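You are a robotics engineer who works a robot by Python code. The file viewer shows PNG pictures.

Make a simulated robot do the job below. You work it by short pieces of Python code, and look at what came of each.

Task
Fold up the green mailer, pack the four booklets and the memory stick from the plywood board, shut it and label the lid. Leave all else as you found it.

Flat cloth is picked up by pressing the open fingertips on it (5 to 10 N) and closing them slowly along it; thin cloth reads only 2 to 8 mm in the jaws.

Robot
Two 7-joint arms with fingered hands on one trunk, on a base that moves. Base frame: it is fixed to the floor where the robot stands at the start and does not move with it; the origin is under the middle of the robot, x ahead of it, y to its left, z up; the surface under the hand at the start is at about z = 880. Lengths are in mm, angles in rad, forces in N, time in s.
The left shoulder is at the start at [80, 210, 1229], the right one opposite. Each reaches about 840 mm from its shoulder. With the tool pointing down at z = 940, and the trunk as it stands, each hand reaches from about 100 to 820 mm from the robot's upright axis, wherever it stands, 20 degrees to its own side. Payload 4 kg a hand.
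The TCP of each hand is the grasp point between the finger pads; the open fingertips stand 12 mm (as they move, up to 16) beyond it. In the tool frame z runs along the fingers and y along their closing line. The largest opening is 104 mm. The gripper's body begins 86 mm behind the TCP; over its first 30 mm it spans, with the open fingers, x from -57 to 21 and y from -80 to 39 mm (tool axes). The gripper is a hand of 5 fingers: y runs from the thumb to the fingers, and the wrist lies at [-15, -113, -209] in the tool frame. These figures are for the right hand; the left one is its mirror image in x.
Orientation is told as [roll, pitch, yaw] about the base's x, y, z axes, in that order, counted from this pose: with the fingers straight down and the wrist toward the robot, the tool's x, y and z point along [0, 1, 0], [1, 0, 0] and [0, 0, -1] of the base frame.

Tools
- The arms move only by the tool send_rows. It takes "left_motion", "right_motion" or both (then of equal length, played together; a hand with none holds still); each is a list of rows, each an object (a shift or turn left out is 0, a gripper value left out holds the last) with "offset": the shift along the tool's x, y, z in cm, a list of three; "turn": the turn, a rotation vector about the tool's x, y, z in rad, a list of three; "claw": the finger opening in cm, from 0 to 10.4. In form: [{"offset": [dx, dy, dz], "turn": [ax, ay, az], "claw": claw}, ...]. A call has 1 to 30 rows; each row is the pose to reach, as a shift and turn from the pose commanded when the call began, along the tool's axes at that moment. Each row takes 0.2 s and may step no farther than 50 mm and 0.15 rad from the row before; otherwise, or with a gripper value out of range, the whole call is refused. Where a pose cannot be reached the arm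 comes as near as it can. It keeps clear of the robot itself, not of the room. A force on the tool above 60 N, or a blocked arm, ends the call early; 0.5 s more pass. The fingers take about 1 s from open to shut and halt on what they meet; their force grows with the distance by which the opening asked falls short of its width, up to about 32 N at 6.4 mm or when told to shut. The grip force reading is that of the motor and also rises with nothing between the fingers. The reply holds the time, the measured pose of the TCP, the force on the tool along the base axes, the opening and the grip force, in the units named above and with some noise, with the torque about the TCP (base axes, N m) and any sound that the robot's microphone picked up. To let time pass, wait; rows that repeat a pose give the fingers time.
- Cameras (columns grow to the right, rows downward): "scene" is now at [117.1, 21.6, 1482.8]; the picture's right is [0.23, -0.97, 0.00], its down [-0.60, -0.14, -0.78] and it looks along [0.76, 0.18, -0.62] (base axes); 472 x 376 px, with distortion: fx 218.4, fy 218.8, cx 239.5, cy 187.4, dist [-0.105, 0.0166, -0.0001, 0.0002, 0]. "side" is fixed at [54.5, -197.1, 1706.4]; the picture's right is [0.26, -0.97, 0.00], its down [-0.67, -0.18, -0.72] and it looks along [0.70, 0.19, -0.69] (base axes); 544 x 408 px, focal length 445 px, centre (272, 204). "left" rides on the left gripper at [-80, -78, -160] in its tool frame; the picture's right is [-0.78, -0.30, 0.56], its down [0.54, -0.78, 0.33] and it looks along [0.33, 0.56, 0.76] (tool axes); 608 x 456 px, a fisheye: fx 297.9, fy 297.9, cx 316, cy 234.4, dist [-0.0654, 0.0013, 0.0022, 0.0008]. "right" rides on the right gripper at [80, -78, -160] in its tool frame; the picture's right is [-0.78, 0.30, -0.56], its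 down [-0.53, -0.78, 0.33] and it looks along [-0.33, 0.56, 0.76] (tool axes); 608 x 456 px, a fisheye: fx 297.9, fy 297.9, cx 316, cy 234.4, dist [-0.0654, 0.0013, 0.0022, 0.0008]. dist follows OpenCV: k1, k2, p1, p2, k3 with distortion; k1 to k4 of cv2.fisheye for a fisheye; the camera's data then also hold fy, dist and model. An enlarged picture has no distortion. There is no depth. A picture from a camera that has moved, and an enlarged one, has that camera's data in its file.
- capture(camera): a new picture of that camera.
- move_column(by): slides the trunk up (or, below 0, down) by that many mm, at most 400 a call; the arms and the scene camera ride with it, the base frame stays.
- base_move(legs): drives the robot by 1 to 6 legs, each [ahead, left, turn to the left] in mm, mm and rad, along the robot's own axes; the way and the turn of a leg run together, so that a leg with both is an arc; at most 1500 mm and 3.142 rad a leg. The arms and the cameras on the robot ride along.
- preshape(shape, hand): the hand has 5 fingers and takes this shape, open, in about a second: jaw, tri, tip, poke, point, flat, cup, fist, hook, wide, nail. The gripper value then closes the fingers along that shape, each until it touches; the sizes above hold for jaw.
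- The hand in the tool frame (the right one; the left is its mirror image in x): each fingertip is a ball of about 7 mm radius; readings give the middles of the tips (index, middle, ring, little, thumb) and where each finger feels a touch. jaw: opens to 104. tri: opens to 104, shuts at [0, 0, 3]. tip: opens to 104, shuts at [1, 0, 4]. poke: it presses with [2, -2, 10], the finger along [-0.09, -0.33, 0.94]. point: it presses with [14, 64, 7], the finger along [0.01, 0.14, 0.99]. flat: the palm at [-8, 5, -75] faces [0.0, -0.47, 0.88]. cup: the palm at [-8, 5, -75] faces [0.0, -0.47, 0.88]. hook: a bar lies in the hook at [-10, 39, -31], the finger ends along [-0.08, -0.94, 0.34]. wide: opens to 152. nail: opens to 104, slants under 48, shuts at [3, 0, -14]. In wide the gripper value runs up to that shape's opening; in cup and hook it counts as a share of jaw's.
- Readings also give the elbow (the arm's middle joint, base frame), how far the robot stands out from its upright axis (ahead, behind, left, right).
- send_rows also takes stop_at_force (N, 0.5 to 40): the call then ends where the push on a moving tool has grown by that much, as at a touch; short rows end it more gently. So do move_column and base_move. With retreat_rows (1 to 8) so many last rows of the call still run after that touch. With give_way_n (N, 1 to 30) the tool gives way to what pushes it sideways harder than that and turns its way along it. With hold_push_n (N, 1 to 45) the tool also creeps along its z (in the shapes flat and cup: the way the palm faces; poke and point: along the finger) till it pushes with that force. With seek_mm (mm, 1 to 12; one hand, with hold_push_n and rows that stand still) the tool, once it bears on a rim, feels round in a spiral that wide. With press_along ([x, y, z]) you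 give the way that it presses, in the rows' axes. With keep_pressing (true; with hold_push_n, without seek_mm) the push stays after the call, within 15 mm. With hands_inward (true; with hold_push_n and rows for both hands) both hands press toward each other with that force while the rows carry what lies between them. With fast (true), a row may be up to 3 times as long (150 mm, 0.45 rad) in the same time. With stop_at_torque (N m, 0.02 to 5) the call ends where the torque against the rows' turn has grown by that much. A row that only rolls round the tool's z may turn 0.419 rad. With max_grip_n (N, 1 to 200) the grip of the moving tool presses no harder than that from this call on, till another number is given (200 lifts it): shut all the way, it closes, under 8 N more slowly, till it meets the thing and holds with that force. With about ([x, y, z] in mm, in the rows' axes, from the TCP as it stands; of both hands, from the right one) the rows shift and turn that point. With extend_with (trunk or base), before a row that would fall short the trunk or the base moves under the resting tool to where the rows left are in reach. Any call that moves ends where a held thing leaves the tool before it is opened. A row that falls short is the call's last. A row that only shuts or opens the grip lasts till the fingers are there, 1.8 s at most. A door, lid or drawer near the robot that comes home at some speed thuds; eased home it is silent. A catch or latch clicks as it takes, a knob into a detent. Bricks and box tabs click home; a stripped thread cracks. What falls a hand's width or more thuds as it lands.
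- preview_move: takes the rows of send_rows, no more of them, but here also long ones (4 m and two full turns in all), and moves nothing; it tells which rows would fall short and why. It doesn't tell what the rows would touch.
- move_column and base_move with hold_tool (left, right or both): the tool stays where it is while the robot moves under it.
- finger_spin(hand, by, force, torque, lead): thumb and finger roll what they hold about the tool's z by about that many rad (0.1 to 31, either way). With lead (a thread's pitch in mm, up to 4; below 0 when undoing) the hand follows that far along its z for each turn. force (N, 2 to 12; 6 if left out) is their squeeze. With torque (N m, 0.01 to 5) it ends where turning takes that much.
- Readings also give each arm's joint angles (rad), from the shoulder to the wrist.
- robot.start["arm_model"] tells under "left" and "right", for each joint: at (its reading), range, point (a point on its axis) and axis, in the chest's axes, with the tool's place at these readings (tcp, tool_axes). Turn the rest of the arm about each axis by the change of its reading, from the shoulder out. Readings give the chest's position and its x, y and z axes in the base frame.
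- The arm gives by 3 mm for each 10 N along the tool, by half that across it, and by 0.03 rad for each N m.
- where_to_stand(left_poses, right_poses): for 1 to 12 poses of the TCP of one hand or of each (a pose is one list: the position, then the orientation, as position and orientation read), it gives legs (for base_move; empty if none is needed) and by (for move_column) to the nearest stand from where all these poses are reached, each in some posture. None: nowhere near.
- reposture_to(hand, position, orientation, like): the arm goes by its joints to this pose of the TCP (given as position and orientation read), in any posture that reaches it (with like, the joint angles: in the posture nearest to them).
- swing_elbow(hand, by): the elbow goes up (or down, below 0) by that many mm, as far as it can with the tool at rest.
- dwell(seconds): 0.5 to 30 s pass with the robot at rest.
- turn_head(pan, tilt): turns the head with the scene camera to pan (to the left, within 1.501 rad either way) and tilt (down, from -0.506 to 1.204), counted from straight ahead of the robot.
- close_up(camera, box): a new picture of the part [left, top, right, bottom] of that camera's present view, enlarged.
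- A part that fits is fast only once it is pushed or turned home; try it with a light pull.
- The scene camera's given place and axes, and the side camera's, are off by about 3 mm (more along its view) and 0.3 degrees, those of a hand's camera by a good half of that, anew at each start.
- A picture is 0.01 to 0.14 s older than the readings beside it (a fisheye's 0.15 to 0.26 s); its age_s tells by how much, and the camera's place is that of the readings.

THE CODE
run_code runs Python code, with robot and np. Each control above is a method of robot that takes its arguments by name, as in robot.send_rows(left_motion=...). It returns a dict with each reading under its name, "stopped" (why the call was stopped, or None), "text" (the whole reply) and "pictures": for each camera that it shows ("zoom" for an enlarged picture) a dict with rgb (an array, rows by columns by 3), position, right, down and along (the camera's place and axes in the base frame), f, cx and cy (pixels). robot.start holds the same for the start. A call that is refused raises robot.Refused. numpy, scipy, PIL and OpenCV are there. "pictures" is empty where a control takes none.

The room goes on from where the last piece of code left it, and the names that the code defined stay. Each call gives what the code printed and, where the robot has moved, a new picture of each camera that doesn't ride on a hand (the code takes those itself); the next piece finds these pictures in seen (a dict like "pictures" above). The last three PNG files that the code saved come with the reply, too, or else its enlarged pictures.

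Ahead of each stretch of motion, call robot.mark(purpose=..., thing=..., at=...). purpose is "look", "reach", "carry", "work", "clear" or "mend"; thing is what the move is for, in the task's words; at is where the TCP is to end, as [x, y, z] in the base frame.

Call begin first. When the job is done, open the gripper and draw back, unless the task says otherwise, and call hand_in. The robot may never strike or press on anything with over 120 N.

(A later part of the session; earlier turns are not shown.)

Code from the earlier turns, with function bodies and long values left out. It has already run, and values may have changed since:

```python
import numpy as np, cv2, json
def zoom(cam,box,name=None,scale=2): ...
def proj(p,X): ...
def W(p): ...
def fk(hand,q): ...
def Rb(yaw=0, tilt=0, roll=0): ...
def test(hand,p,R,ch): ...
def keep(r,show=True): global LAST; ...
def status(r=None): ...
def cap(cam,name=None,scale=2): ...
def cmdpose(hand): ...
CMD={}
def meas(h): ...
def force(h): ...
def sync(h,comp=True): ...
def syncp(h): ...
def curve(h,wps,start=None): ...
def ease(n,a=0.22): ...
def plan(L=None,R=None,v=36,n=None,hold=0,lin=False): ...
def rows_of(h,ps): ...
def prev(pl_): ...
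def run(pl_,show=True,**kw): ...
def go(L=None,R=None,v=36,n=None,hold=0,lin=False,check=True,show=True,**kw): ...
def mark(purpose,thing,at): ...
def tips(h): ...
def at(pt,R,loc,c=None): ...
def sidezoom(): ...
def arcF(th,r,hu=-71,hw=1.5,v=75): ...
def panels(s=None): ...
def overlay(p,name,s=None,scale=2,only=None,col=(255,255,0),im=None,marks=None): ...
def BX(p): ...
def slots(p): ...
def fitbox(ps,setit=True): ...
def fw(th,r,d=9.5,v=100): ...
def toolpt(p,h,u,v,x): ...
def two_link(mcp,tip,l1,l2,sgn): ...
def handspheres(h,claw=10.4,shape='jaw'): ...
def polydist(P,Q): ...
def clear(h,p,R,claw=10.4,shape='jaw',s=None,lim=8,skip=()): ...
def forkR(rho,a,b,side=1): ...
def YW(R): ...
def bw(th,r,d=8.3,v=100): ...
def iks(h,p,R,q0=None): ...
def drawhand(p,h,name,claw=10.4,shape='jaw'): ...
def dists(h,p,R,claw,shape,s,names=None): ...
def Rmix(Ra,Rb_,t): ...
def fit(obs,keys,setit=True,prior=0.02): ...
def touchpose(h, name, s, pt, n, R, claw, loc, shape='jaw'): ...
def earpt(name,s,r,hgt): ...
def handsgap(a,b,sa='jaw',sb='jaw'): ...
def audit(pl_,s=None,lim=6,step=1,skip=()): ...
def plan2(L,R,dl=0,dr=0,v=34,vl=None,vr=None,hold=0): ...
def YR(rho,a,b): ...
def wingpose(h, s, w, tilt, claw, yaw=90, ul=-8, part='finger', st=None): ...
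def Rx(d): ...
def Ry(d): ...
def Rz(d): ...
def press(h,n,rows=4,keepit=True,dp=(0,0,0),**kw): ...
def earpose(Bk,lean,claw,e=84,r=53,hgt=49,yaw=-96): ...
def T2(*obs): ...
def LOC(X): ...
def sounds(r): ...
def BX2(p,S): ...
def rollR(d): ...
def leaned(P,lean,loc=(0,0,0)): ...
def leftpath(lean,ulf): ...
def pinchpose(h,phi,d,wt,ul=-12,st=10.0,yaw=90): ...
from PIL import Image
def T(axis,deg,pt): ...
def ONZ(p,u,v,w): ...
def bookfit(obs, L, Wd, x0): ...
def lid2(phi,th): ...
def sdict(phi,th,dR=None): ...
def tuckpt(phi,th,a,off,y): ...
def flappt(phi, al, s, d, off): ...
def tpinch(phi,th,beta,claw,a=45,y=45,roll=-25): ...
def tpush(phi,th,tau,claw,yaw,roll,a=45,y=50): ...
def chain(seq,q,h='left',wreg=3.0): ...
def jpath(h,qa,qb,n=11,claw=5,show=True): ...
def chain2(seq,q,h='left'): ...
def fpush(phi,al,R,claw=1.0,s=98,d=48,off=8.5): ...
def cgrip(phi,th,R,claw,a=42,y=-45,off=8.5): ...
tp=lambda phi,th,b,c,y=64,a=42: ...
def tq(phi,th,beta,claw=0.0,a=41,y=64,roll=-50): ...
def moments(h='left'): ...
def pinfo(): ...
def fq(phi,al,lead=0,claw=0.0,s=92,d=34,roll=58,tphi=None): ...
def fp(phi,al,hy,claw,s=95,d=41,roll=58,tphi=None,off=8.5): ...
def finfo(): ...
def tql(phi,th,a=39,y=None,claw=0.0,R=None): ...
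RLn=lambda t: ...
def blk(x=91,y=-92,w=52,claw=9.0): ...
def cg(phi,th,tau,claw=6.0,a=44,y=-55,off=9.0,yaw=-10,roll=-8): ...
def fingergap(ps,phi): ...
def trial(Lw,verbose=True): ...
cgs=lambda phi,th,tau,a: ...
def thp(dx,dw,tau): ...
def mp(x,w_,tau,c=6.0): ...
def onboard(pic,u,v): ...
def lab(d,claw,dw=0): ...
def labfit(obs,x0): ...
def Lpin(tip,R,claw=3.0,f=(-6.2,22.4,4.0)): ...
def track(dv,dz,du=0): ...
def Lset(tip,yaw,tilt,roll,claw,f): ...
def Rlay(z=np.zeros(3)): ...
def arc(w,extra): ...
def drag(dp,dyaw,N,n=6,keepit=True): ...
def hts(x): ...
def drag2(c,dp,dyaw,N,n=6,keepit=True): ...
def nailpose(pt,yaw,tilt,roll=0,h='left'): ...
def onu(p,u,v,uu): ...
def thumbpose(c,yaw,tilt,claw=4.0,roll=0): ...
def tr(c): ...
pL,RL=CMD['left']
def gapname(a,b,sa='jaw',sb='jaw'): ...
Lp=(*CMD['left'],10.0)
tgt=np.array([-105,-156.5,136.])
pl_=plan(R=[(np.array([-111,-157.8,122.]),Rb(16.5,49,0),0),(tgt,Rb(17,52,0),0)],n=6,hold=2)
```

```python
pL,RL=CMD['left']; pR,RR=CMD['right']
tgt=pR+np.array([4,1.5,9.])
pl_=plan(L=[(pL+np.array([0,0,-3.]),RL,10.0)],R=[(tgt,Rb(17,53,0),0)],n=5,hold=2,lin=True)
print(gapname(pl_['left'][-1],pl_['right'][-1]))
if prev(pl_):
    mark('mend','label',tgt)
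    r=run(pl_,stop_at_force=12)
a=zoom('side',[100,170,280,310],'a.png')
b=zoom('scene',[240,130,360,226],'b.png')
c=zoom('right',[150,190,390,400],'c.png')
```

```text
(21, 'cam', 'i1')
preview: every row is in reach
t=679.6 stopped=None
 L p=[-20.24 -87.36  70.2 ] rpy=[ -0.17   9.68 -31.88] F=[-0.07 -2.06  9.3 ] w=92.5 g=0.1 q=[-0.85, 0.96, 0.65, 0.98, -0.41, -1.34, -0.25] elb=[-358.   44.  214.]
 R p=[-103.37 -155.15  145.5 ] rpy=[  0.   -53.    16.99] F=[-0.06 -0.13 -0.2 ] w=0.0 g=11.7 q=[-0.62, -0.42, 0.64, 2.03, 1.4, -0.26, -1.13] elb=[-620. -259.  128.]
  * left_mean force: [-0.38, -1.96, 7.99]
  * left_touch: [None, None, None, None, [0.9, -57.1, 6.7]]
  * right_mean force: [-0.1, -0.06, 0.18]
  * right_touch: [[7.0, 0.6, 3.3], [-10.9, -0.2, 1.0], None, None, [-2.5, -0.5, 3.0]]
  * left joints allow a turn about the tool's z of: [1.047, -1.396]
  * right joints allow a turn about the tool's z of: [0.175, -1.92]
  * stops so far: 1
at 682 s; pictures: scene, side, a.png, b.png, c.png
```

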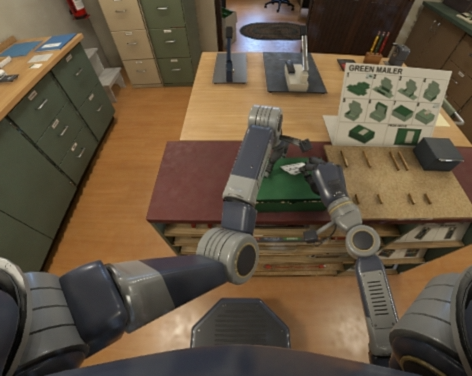

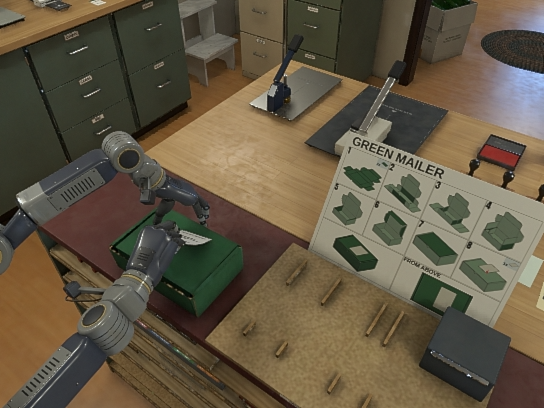

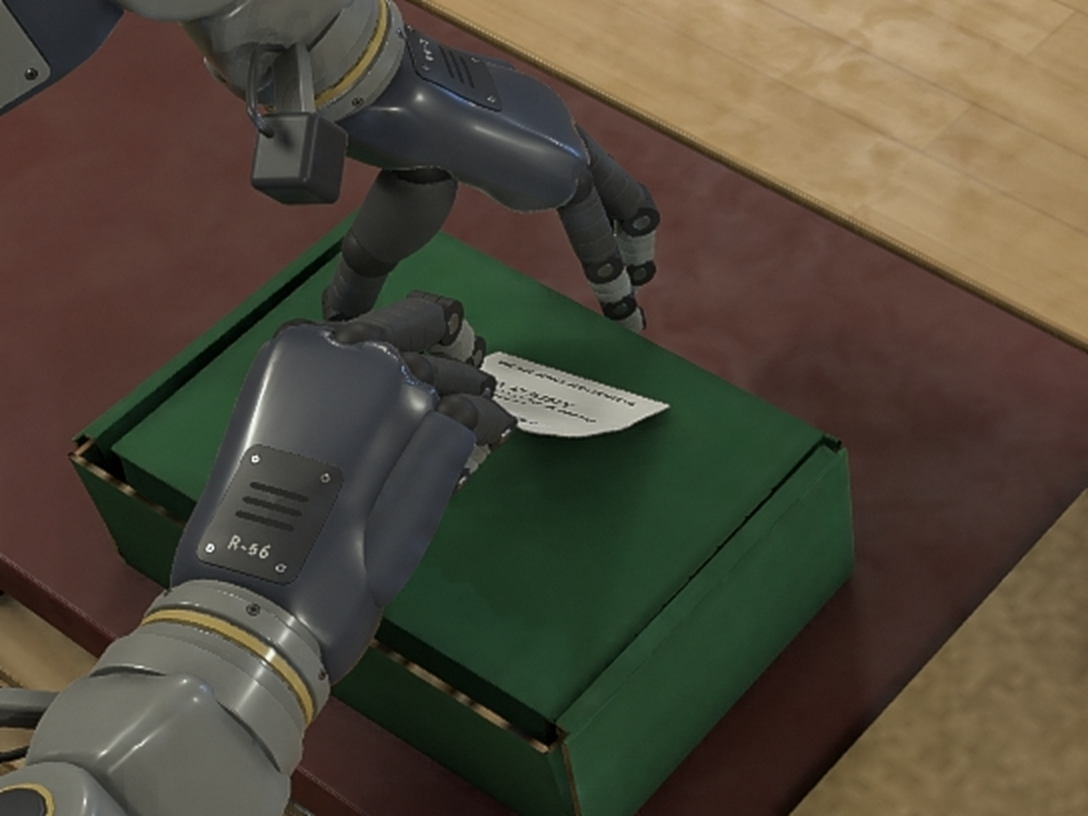

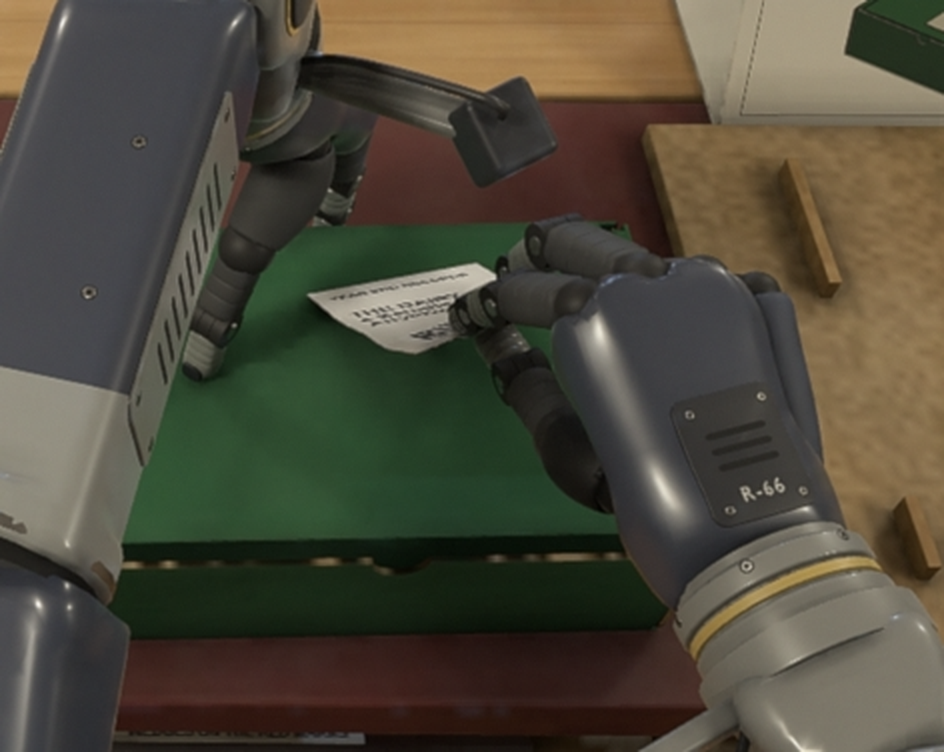

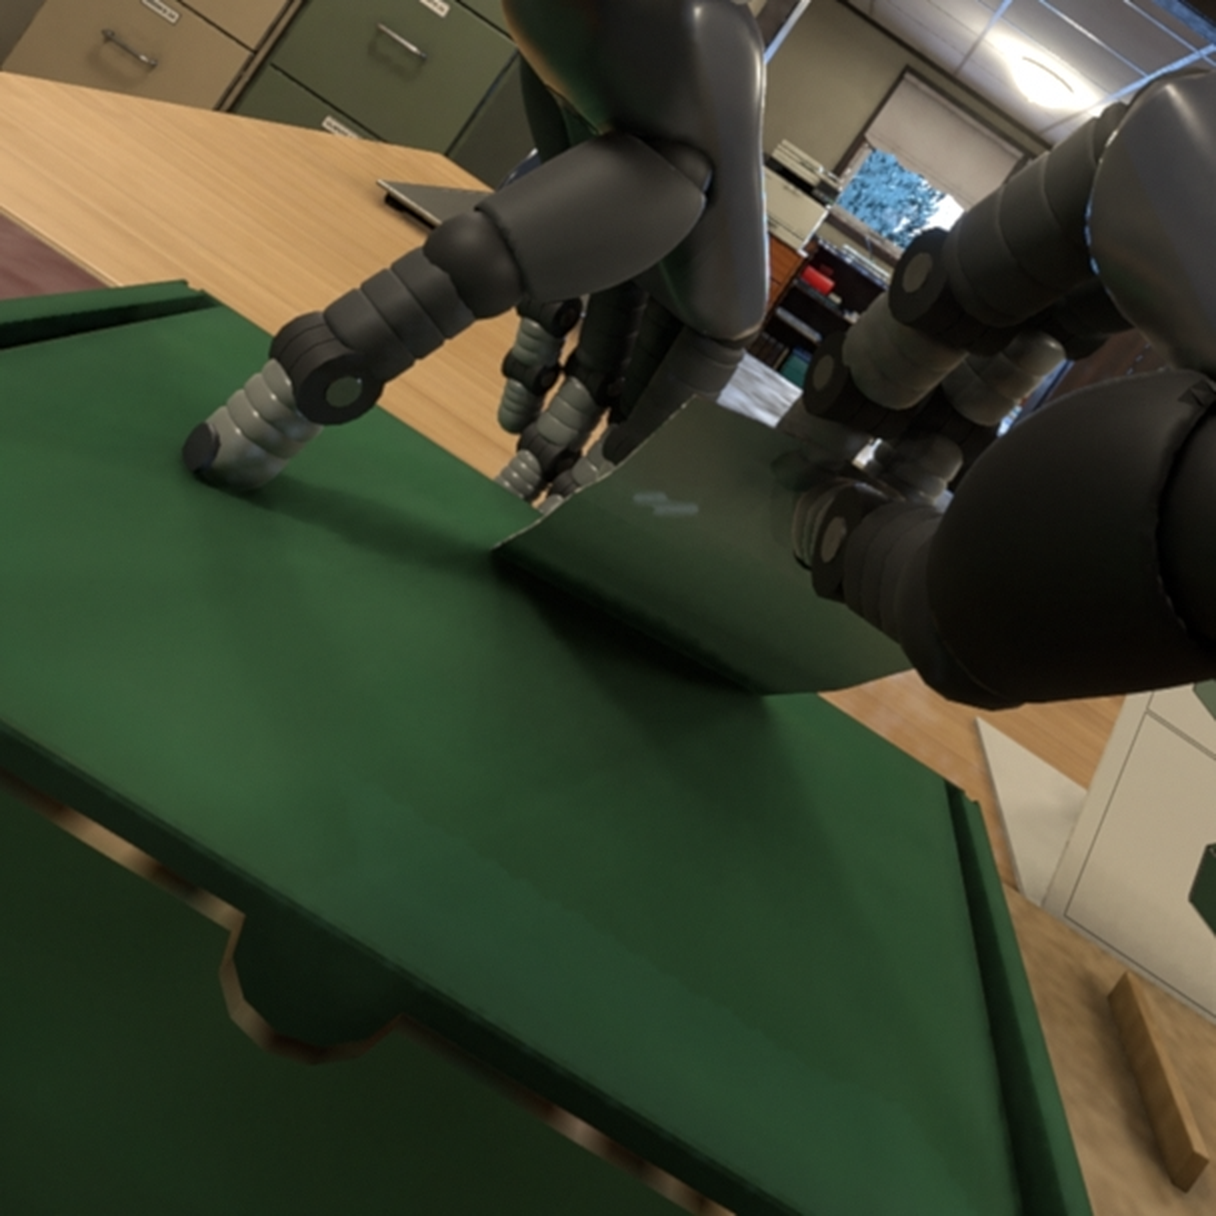

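```python
print('FL',T2((a,497,352),(b,307,295),(c,492,549)))
print('FR',T2((a,668,406),(b,476,264),(c,765,694)))
print('FL c/b',T2((b,307,295),(c,492,549)),'FR c/b',T2((b,476,264),(c,765,694)))
print('FL c/a',T2((a,497,352),(c,492,549)),'FR c/a',T2((a,668,406),(c,765,694)))
d=zoom('side',[105,205,255,318],'a.png')
e=cap('right','b.png')
f=cap('left','c.png')
```

```text
FL (array([ -35.45, -107.36,   77.92]), [1.3, 2.8, 2.0])
FR (array([ -17.68, -180.74,   78.26]), [1.1, 3.2, 2.4])
FL c/b (array([ -30.67, -108.02,   74.8 ]), [1.8, 1.8]) FR c/b (array([ -12.44, -182.41,   74.99]), [2.3, 2.3])
FL c/a (array([ -36.16, -106.44,   76.66]), [0.7, 0.7]) FR c/a (array([ -17.62, -179.12,   76.41]), [0.2, 0.2])
at 682 s; pictures: a.png, b.png, c.png
```

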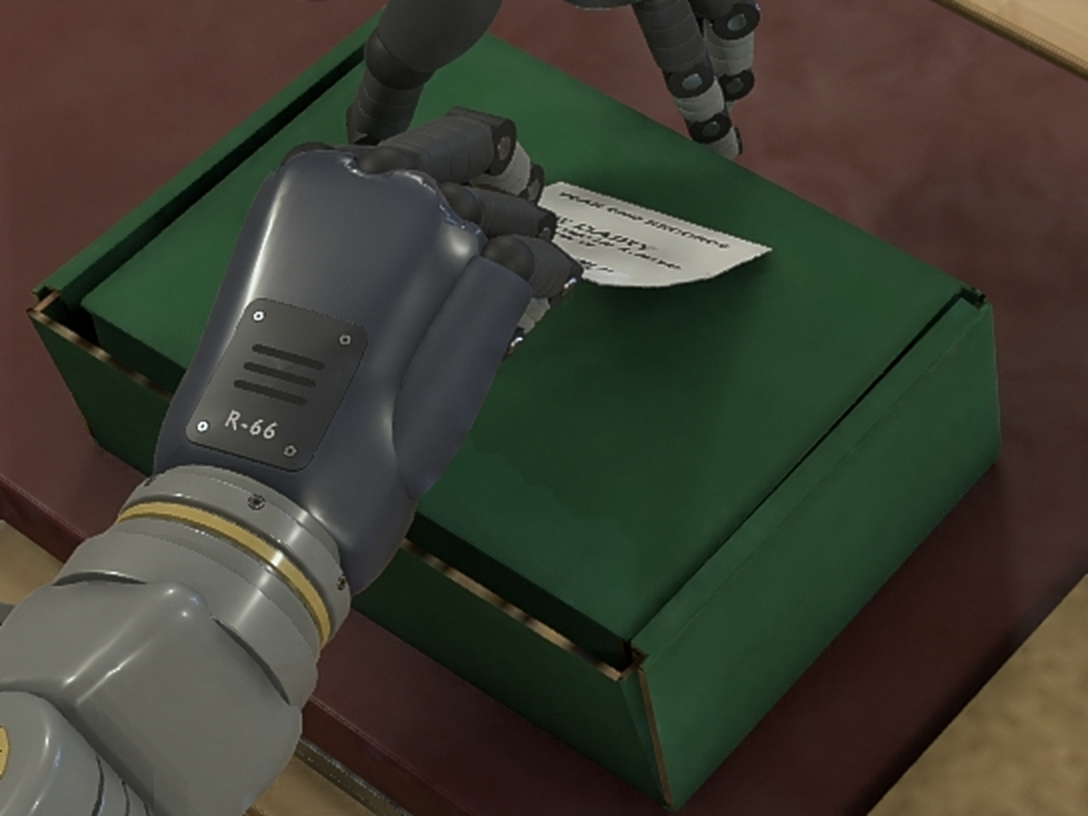

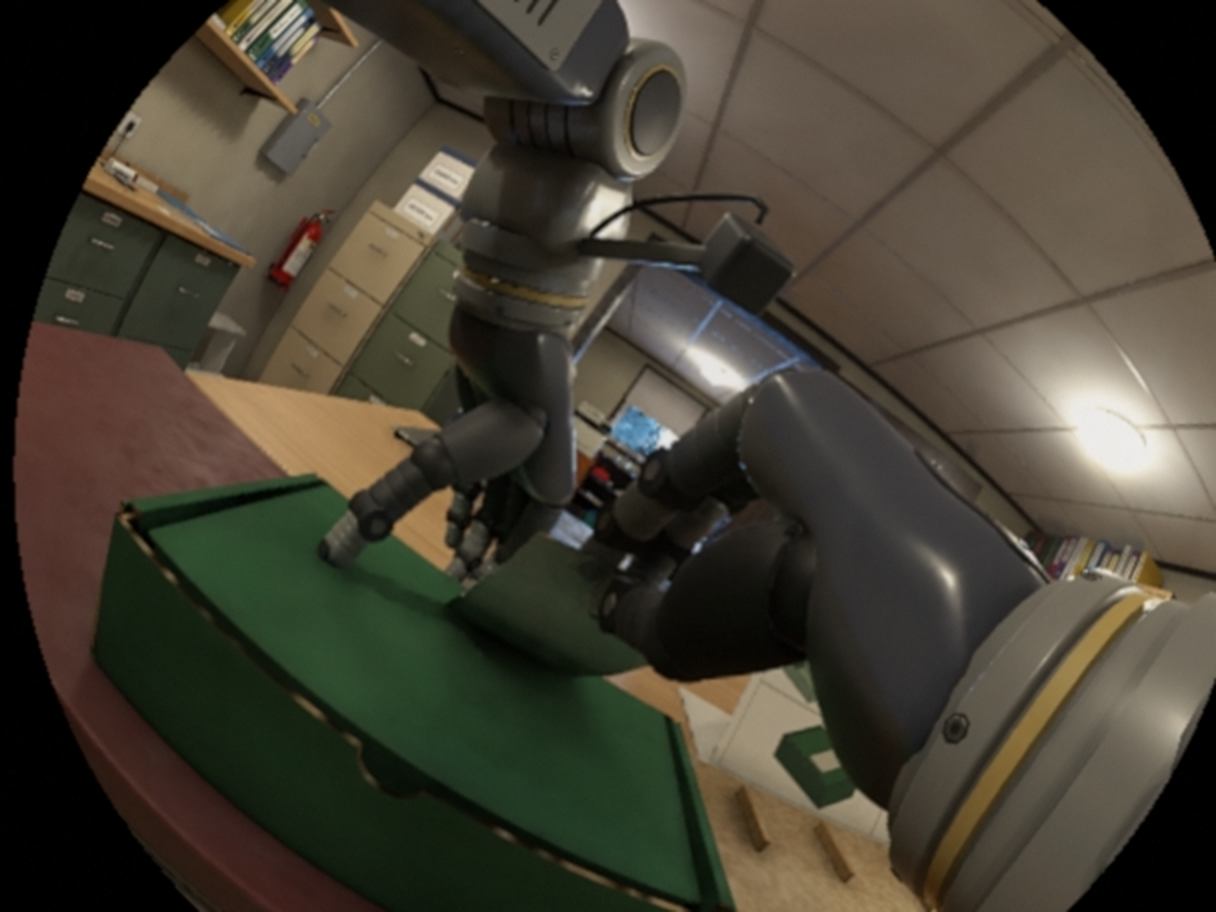

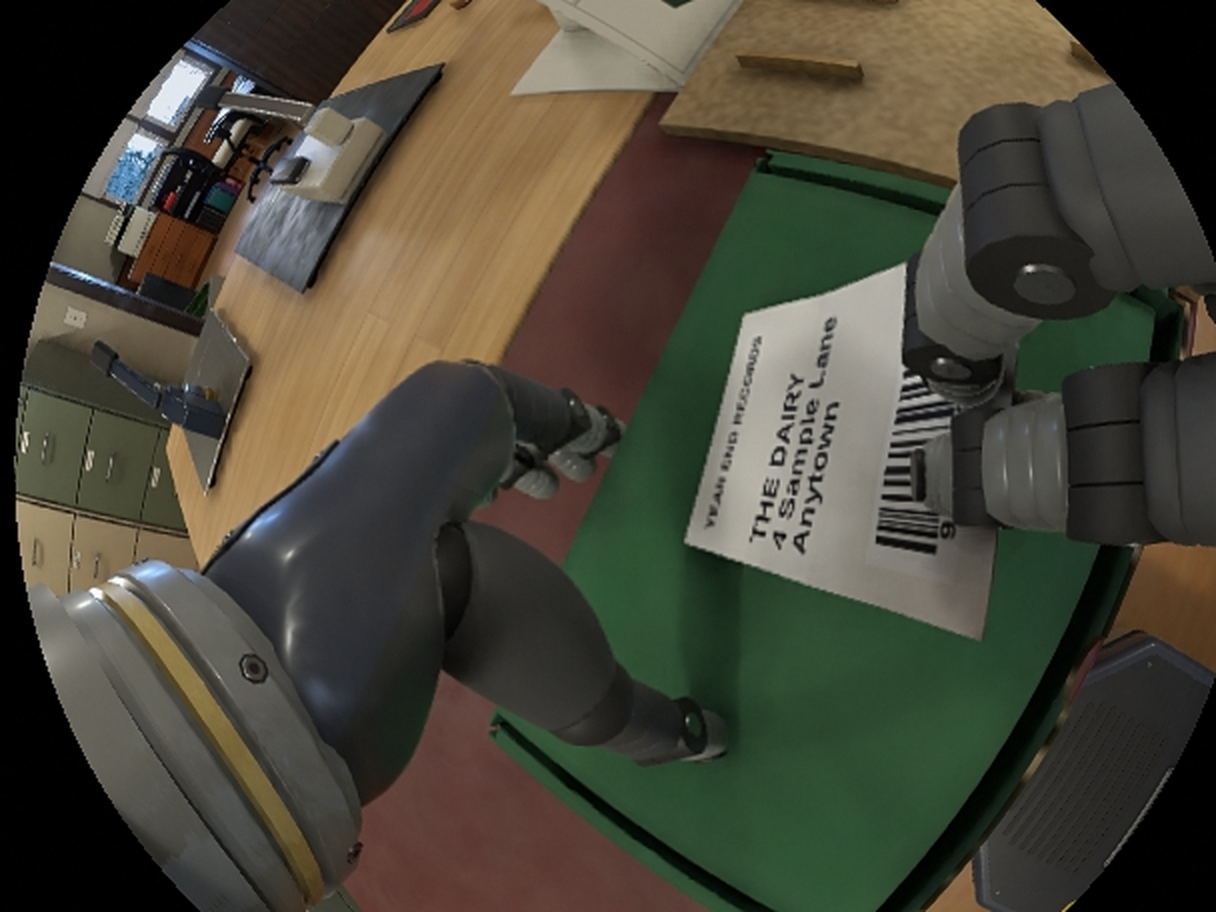

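```python
print('lid FrontL',T2((d,82,303),(e,148,533)))
print('lid FrontR',T2((d,626,642),(e,697,900),(f,1152,312)))
print('lid BackR',T2((d,962,291),(e,668,718),(f,757,170)))
print('lid BackL',T2((e,322,483),(f,500,708)))
print('FL',T2((d,557,181),(c,492,549),(f,685,542)))
print('FR',T2((d,772,250),(c,765,694),(f,744,314)))
print('NL',T2((c,697,394),(f,982,638)))
for n,(x,y,w) in dict(fl=(82,303,71),fr=(626,642,71),br=(962,291,75.5),FL=(557,181,76),FR=(772,250,76)).items(): print('side',n,ONZ(d,x,y,w))
for n,(x,y,w) in dict(bl=(500,708,75.5),fr=(1152,312,71),br=(757,170,75.5),FL=(685,542,76),FR=(744,314,76)).items(): print('left',n,ONZ(f,x,y,w))
g=zoom('side',[395,255,490,335],'a.png')
```

```text
lid FrontL (array([-156.71,  -21.5 ,   74.5 ]), [0.6, 0.6])
lid FrontR (array([-144.76, -239.19,   69.52]), [2.8, 1.6, 1.6])
lid BackR (array([   7.44, -237.41,   74.44]), [1.6, 1.7, 2.4])
lid BackL (array([ 6.11, -7.9 , 69.75]), [2.2, 2.2])
FL (array([ -33.15, -105.36,   75.87]), [2.0, 1.6, 2.0])
FR (array([ -14.77, -178.87,   75.47]), [1.5, 0.9, 1.8])
NL (array([-116.03, -125.94,  146.25]), [0.6, 0.6])
side fl [-155.12  -17.66   71.  ]
side fr [-148.45 -240.56   71.  ]
side br [   5.14 -237.56   75.5 ]
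side FL [ -34.8  -104.17   76.  ]
side FR [ -16.78 -179.19   76.  ]
left bl [  2.07 -14.48  75.5 ]
left fr [-142.91 -238.67   71.  ]
left br [   9.41 -236.57   75.5 ]
left FL [ -31.   -105.21   76.  ]
left FR [ -13.08 -178.51   76.  ]
at 682 s; pictures: a.png
```

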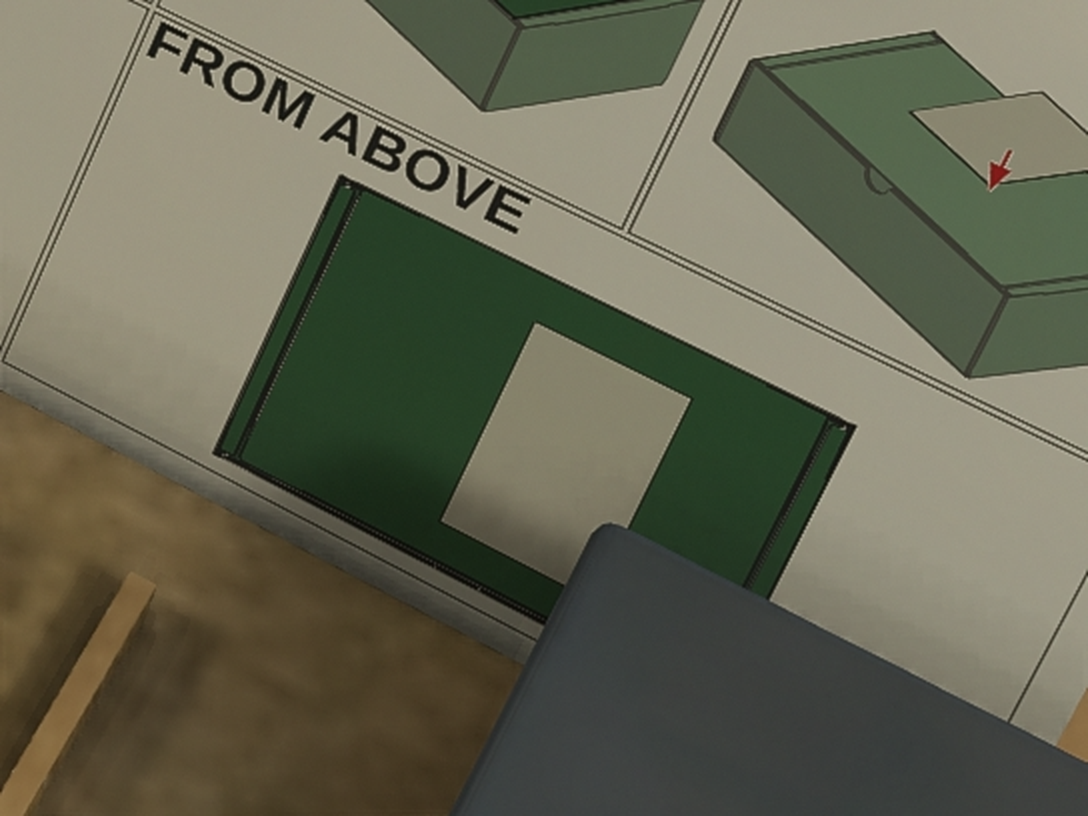

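```python
def lidgap(h,p,R,claw,shape='jaw'):
    N,P,Rr=handspheres(h,claw,shape); P=p+P@R.T
    lo=np.array([-163,-252,0.]); hi=np.array([10,-3,74.])
    D=np.linalg.norm(np.maximum(0,np.maximum(lo-P,P-hi)),axis=1)-Rr
    o={}
    for n,x in zip(N,D): o[n]=min(o.get(n,999),x)
    return {k:round(v,1) for k,v in sorted(o.items(),key=lambda x:x[1])[:4]}
off=CMD['right'][0]-meas('right')[0]; print('off',off)
wp=[(np.array([-99,-143.,139]),Rb(5.5,59,0),0),(np.array([-107,-141.8,120]),Rb(4.6,58,0),0),(np.array([-113.6,-141.7,103]),Rb(4.5,57,0),0)]
pl_=plan(R=wp,v=14,hold=2)
Lp=(*CMD['left'],10.0)
for x in pl_['right']: print(np.round(x[0]),gapname(Lp,x),lidgap('right',*x))
print(lidgap('right',wp[-1][0],wp[-1][1],2.0),lidgap('right',wp[-1][0],wp[-1][1],3.0))
prev(pl_)
```

```text
off [ 2.37  0.15 -0.5 ]
[-101. -154.  145.] (21, 'cam', 'i1') {'t1': np.float64(54.6), 't2': np.float64(55.0), 'tT': np.float64(55.2), 't0': np.float64(58.8)}
[-100. -151.  145.] (20, 'cam', 'i1') {'t1': np.float64(53.6), 't2': np.float64(54.7), 'tT': np.float64(54.9), 't0': np.float64(56.9)}
[ -99. -149.  144.] (20, 'cam', 'i1') {'t1': np.float64(52.1), 't2': np.float64(53.6), 'tT': np.float64(54.2), 't0': np.float64(54.5)}
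[ -99. -146.  143.] (21, 'cam', 'i1') {'t1': np.float64(50.4), 't2': np.float64(51.9), 't0': np.float64(52.2), 'tT': np.float64(53.1)}
[ -99. -144.  141.] (22, 'cam', 'i1') {'t1': np.float64(48.4), 't0': np.float64(49.9), 't2': np.float64(49.9), 'tT': np.float64(51.5)}
[ -99. -143.  139.] (23, 'cam', 'i1') {'t1': np.float64(46.2), 't0': np.float64(47.6), 't2': np.float64(47.7), 'tT': np.float64(49.3)}
[-103. -142.  130.] (31, 'cam', 'i1') {'t1': np.float64(37.4), 't2': np.float64(38.9), 't0': np.float64(39.0), 'tT': np.float64(40.3)}
[-108. -142.  117.] (45, 'cam', 'i1') {'t1': np.float64(24.2), 't2': np.float64(25.7), 'tT': np.float64(26.7), 't0': np.float64(27.0)}
[-112. -142.  108.] (53, 'cam', 'i1') {'t1': np.float64(15.5), 't2': np.float64(17.0), 'tT': np.float64(17.7), 't0': np.float64(19.9)}
[-114. -142.  103.] (58, 'cam', 'i1') {'t1': np.float64(11.0), 't2': np.float64(12.5), 'tT': np.float64(13.1), 't0': np.float64(16.7)}
[-114. -142.  103.] (58, 'cam', 'i1') {'t1': np.float64(11.0), 't2': np.float64(12.5), 'tT': np.float64(13.1), 't0': np.float64(16.7)}
[-114. -142.  103.] (58, 'cam', 'i1') {'t1': np.float64(11.0), 't2': np.float64(12.5), 'tT': np.float64(13.1), 't0': np.float64(16.7)}
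{'t1': np.float64(1.0), 't2': np.float64(2.5), 'tT': np.float64(4.7), 't0': np.float64(15.7)} {'t1': np.float64(-3.5), 't2': np.float64(-2.0), 'tT': np.float64(0.5), 't0': np.float64(15.3)}
preview: every row is in reach
at 682 s; pictures: scene, side
```

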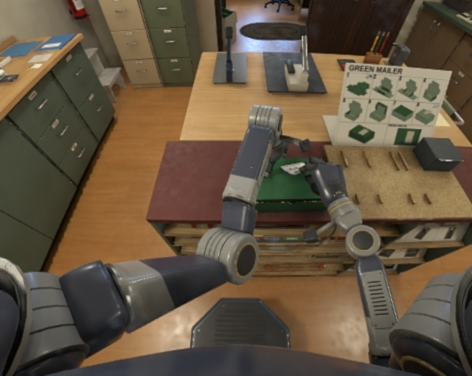

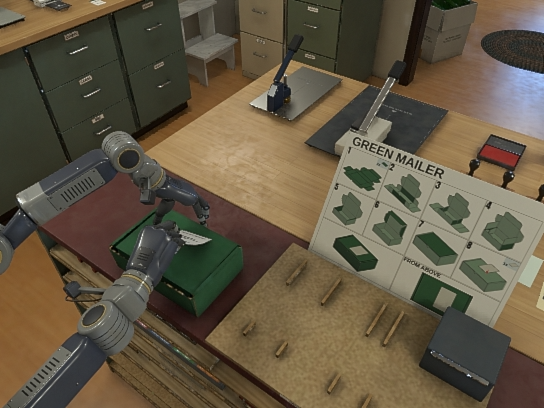

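```python
wp=[(np.array([-98,-143.,139]),Rb(5.5,59,0),0),(np.array([-105,-141.8,122]),Rb(4.7,58,0),0),(np.array([-110.5,-141.7,108]),Rb(4.6,56,0),0)]
pl_=plan(R=wp,v=14,hold=2)
if prev(pl_):
    mark('carry','label',wp[-1][0])
    r=run(pl_)
a=zoom('side',[105,205,255,318],'a.png')
b=zoom('scene',[250,140,350,220],'b.png')
c=zoom('left',[290,50,600,370],'c.png')
```

```text
preview: every row is in reach
t=684.7 stopped=None
 L p=[-20.25 -87.04  70.4 ] rpy=[ -0.11   9.63 -32.06] F=[ 1.35 -1.84  8.5 ] w=93.6 g=0.1 q=[-0.85, 0.96, 0.65, 0.98, -0.41, -1.34, -0.25] elb=[-358.   44.  214.]
 R p=[-113.24 -143.09  109.6 ] rpy=[ -0.23 -56.04   4.73] F=[-0.62 -1.74 -0.3 ] w=0.0 g=11.9 q=[0.31, -0.46, -0.24, 1.94, 2.15, -0.21, -2.26] elb=[-649. -146.  137.]
  * left_mean force: [0.03, -1.67, 8.26]
  * left_touch: [None, None, None, None, [0.8, -54.5, 6.6]]
  * right_mean force: [-0.19, -0.1, 0.14]
  * right_touch: [[7.8, 0.7, 2.7], [-9.7, -0.8, 1.4], None, None, [-1.1, 0.1, 3.3]]
  * right joints allow a turn about the tool's z of: [0.0, -2.967]
  * stops so far: 1
at 685 s; pictures: scene, side, a.png, b.png, c.png
```

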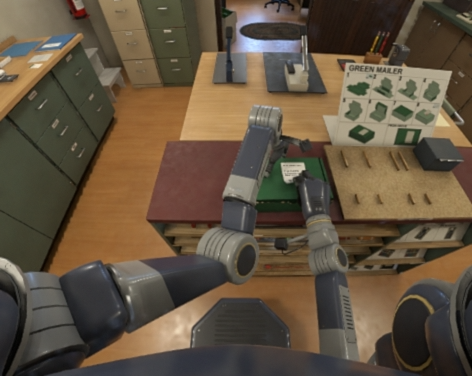

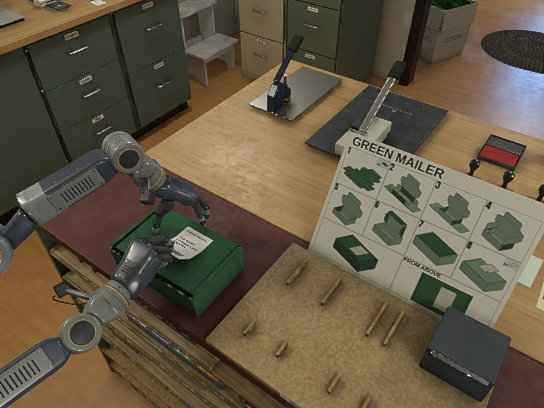

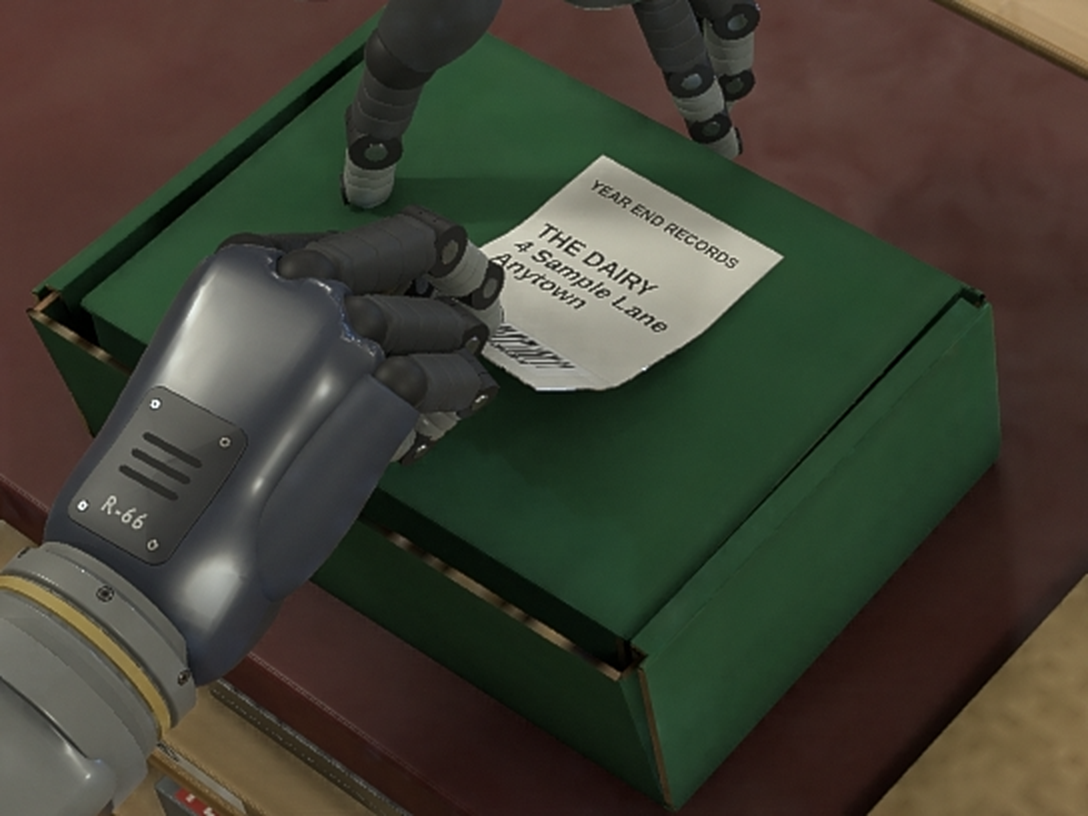

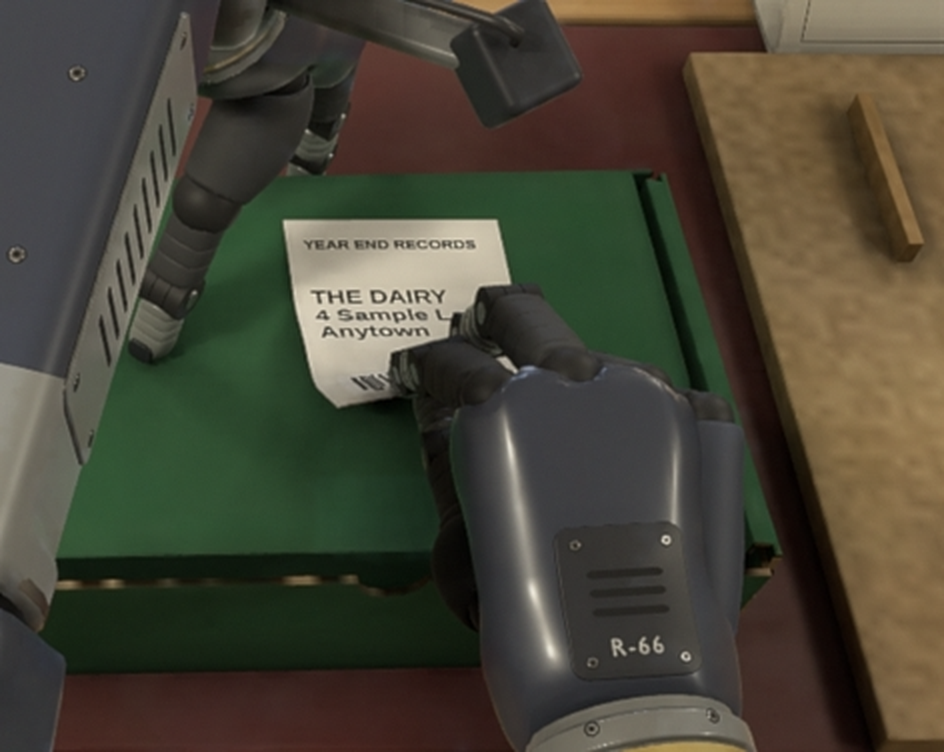

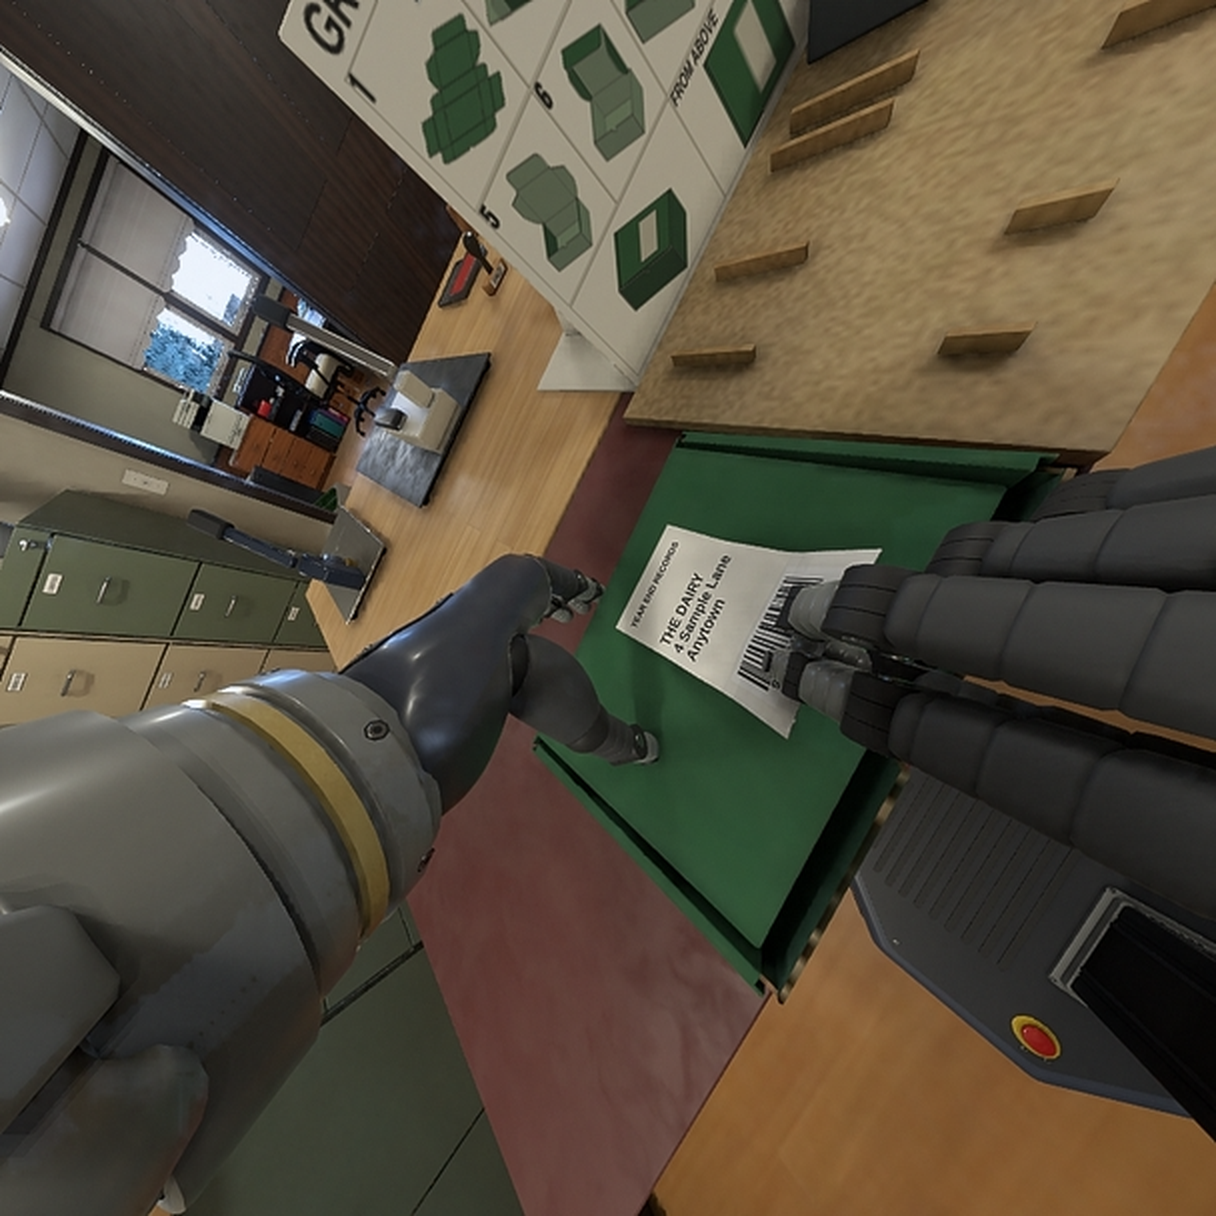

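```python
def rep(name,pic,pts):
    P={k:ONZ(pic,*v) for k,v in pts.items()}
    print(name,{k:np.round(v[:2],1).tolist() for k,v in P.items()})
    yaw=lambda L,R: np.degrees(np.arctan2(R[0]-L[0],L[1]-R[1]))
    print('  label yaw',round(yaw(P['FL'],P['FR']),1),'width',round(np.linalg.norm(P['FL']-P['FR']),1))
    if 'bl' in P:
        yb=yaw(P['bl'],P['br']); print('  back edge yaw',round(yb,1))
    else: yb=1.5
    if 'fl' in P and 'fr' in P: print('  front edge yaw',round(yaw(P['fl'],P['fr']),1),'front width',round(np.linalg.norm(P['fl']-P['fr']),1))
    ex=np.array([np.cos(np.radians(yb)),np.sin(np.radians(yb)),0]); ey=np.array([-ex[1],ex[0],0])
    c_=(P['FL']+P['FR'])/2
    print('  far edge to back edge',round((P['br']-c_)@ex,1),' centre to right lid edge',round((c_-P['br'])@ey,1))
    return P
rep('side',a,dict(FL=(603,155,75.5),FR=(783,257,75.5),br=(962,291,75.5),bl=(500,41,75.5),fr=(626,642,71),fl=(82,303,71)))
rep('scene',b,dict(FL=(283,220,75.5),FR=(497,220,75.5),br=(636,171,75.5),bl=(275,176,75.5)))
rep('left',c,dict(FL=(616,627,75.5),FR=(667,525,75.5),br=(676,447,75.5),bl=(540,735,75.5),fr=(1005,488,71),fl=(762,948,71)))
def ortho(pic,name,w=74,ur=(-175,30),vr=(15,-265),s=4):
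    us=np.arange(ur[1],ur[0],-1/s); vs=np.arange(vr[0],vr[1],-1/s)
    U,V=np.meshgrid(us,vs,indexing='ij'); Wz=(w if w else 0)+0*U
    if w==74: Wz=75.5-(8-U)*4.5/156
    uv=proj(pic,W(np.stack([U.ravel(),V.ravel(),Wz.ravel()],1))).astype(np.float32)
    import cv2
    im=cv2.remap(pic['rgb'].astype(np.uint8),uv[:,0].reshape(U.shape),uv[:,1].reshape(U.shape),cv2.INTER_CUBIC)
    im=Image.fromarray((255*(im/255.)**0.75).astype(np.uint8)); im.save(name); return im
ortho(c,'d.png');
```

```text
side {'FL': [-17.6, -107.7], 'FR': [-16.7, -183.6], 'br': [5.1, -237.6], 'bl': [0.4, -43.6], 'fr': [-148.4, -240.6], 'fl': [-155.1, -17.7]}
  label yaw 0.7 width 75.9
  back edge yaw 1.4
  front edge yaw 1.7 front width 223.0
  far edge to back edge 20.0  centre to right lid edge 92.4
scene {'FL': [-12.3, -112.9], 'FR': [-11.8, -190.0], 'br': [12.0, -244.8], 'bl': [8.7, -112.0]}
  label yaw 0.4 width 77.1
  back edge yaw 1.4
  far edge to back edge 21.7  centre to right lid edge 93.9
left {'FL': [-14.3, -108.2], 'FR': [-13.2, -183.0], 'br': [8.6, -235.7], 'bl': [0.3, -13.6], 'fr': [-143.7, -239.2], 'fl': [-151.5, -18.4]}
  label yaw 0.9 width 74.8
  back edge yaw 2.1
  front edge yaw 2.0 front width 220.9
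  far edge to back edge 19.0  centre to right lid edge 90.8
at 685 s; pictures: d.png
```

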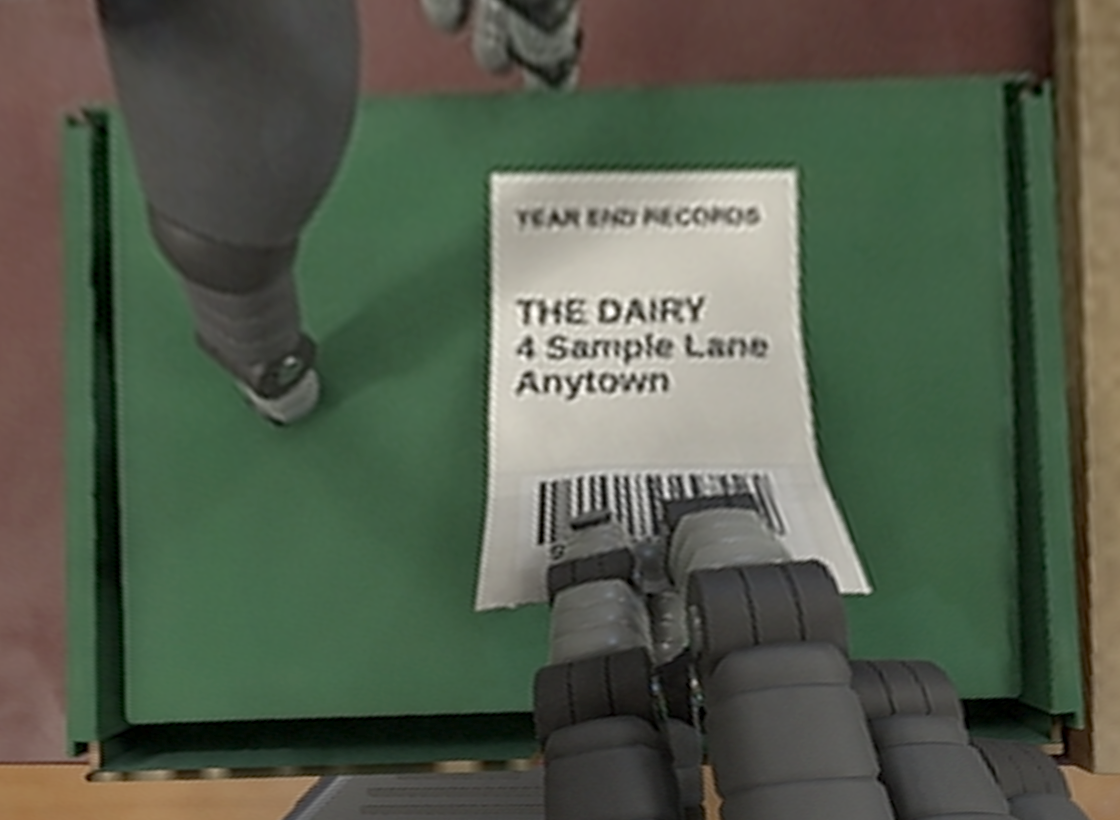

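```python
pL,RL=CMD['left']
wp=[(np.array([-22,-88.,100]),Rb(-37,-5,0),9.5),(np.array([-27,-112,110]),Rb(-50,-2,0),4.0),(np.array([-33,-140,104]),Rb(-63,-1,0),2.5),(np.array([-34,-145,92]),Rb(-65,-1,0),2.5)]
pl_=plan(L=wp,v=18,hold=1)
Rp=(*CMD['right'],0.0)
for x in pl_['left']: print(np.round(x[0]),round(x[2],1),gapname(x,Rp),lidgap('left',*x))
prev(pl_)
```

```text
[-21. -85.  73.] 10.0 (56, 'cam', 'i1') {'t2': np.float64(-3.3), 'tT': np.float64(-3.1), 'i2': np.float64(5.0), 'iT': np.float64(5.4)}
[-22. -86.  86.] 9.9 (65, 'cam', 'i1') {'iT': np.float64(4.3), 'i3': np.float64(4.6), 't2': np.float64(8.4), 'tT': np.float64(8.6)}
[-22. -88.  99.] 9.6 (68, 't0', 'i2') {'iT': np.float64(11.7), 'i3': np.float64(12.0), 'mT': np.float64(17.5), 'm3': np.float64(17.8)}
[-23. -91. 104.] 8.7 (69, 't0', 'i2') {'iT': np.float64(15.9), 'i3': np.float64(16.2), 'mT': np.float64(18.9), 'm3': np.float64(19.2)}
[-24. -97. 107.] 7.1 (67, 't0', 'i2') {'mT': np.float64(20.2), 'iT': np.float64(20.3), 'm3': np.float64(20.5), 'i3': np.float64(20.6)}
[ -25. -104.  109.] 5.4 (63, 't1', 'i2') {'mT': np.float64(22.8), 'm3': np.float64(23.1), 'iT': np.float64(23.3), 'i3': np.float64(23.6)}
[ -27. -111.  110.] 4.1 (59, 't1', 'i2') {'mT': np.float64(24.2), 'm3': np.float64(24.5), 'iT': np.float64(24.7), 'i3': np.float64(25.0)}
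[ -28. -118.  110.] 3.5 (56, 't1', 'i2') {'mT': np.float64(24.2), 'm3': np.float64(24.5), 'iT': np.float64(24.7), 'i3': np.float64(25.0)}
[ -30. -125.  109.] 3.0 (52, 't1', 'iT') {'mT': np.float64(23.5), 'm3': np.float64(23.8), 'iT': np.float64(24.0), 'i3': np.float64(24.3)}
[ -31. -132.  107.] 2.7 (48, 't1', 'iT') {'mT': np.float64(21.9), 'm3': np.float64(22.2), 'iT': np.float64(22.4), 'i3': np.float64(22.7)}
[ -33. -139.  105.] 2.5 (45, 't1', 'iT') {'mT': np.float64(19.5), 'm3': np.float64(19.8), 'iT': np.float64(20.0), 'i3': np.float64(20.3)}
[ -34. -143.   99.] 2.5 (42, 't1', 'iT') {'mT': np.float64(13.6), 'm3': np.float64(13.9), 'iT': np.float64(14.1), 'i3': np.float64(14.4)}
[ -34. -145.   92.] 2.5 (40, 't0', 'i2') {'mT': np.float64(6.9), 'm3': np.float64(7.2), 'iT': np.float64(7.4), 'i3': np.float64(7.7)}
[ -34. -145.   92.] 2.5 (40, 't0', 'i2') {'mT': np.float64(6.9), 'm3': np.float64(7.2), 'iT': np.float64(7.4), 'i3': np.float64(7.7)}
preview: every row is in reach
at 685 s; pictures: scene, side
```

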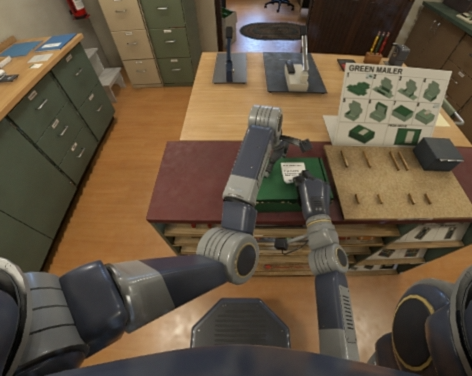

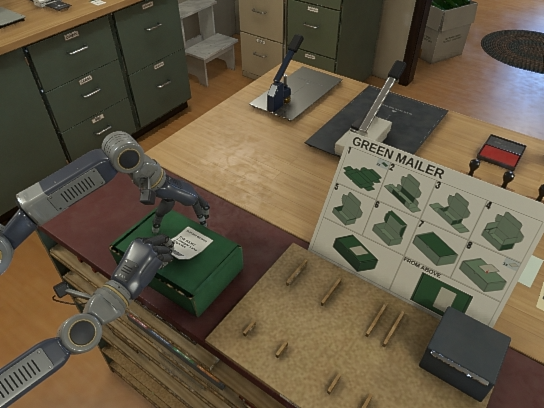

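```python
mark('reach','label',wp[-1][0])
r=run(pl_)
a=zoom('side',[105,205,255,318],'a.png')
b=zoom('scene',[250,140,350,220],'b.png')
c=cap('left','c.png')
```

```text
t=688.0 stopped=None
 L p=[ -33.14 -145.01   93.  ] rpy=[ -0.23   1.2  -64.89] F=[-0.66 -0.79 -0.4 ] w=24.8 g=0.1 q=[-0.82, 1.01, 0.6, 0.91, -0.07, -1.35, -0.8] elb=[-343.   45.  226.]
 R p=[-112.88 -142.63  109.6 ] rpy=[ -0.23 -56.04   4.84] F=[-0.31  0.52 -0.6 ] w=0.0 g=12.2 q=[0.31, -0.46, -0.24, 1.94, 2.15, -0.21, -2.26] elb=[-647. -147.  138.]
  * right_touch: [[7.6, 1.4, 3.7], [-9.7, 0.1, 1.5], None, None, [-0.8, 0.1, 2.6]]
  * left joints allow a turn about the tool's z of: [0.698, -1.92]
  * stops so far: 1
at 688 s; pictures: scene, side, a.png, b.png, c.png
```

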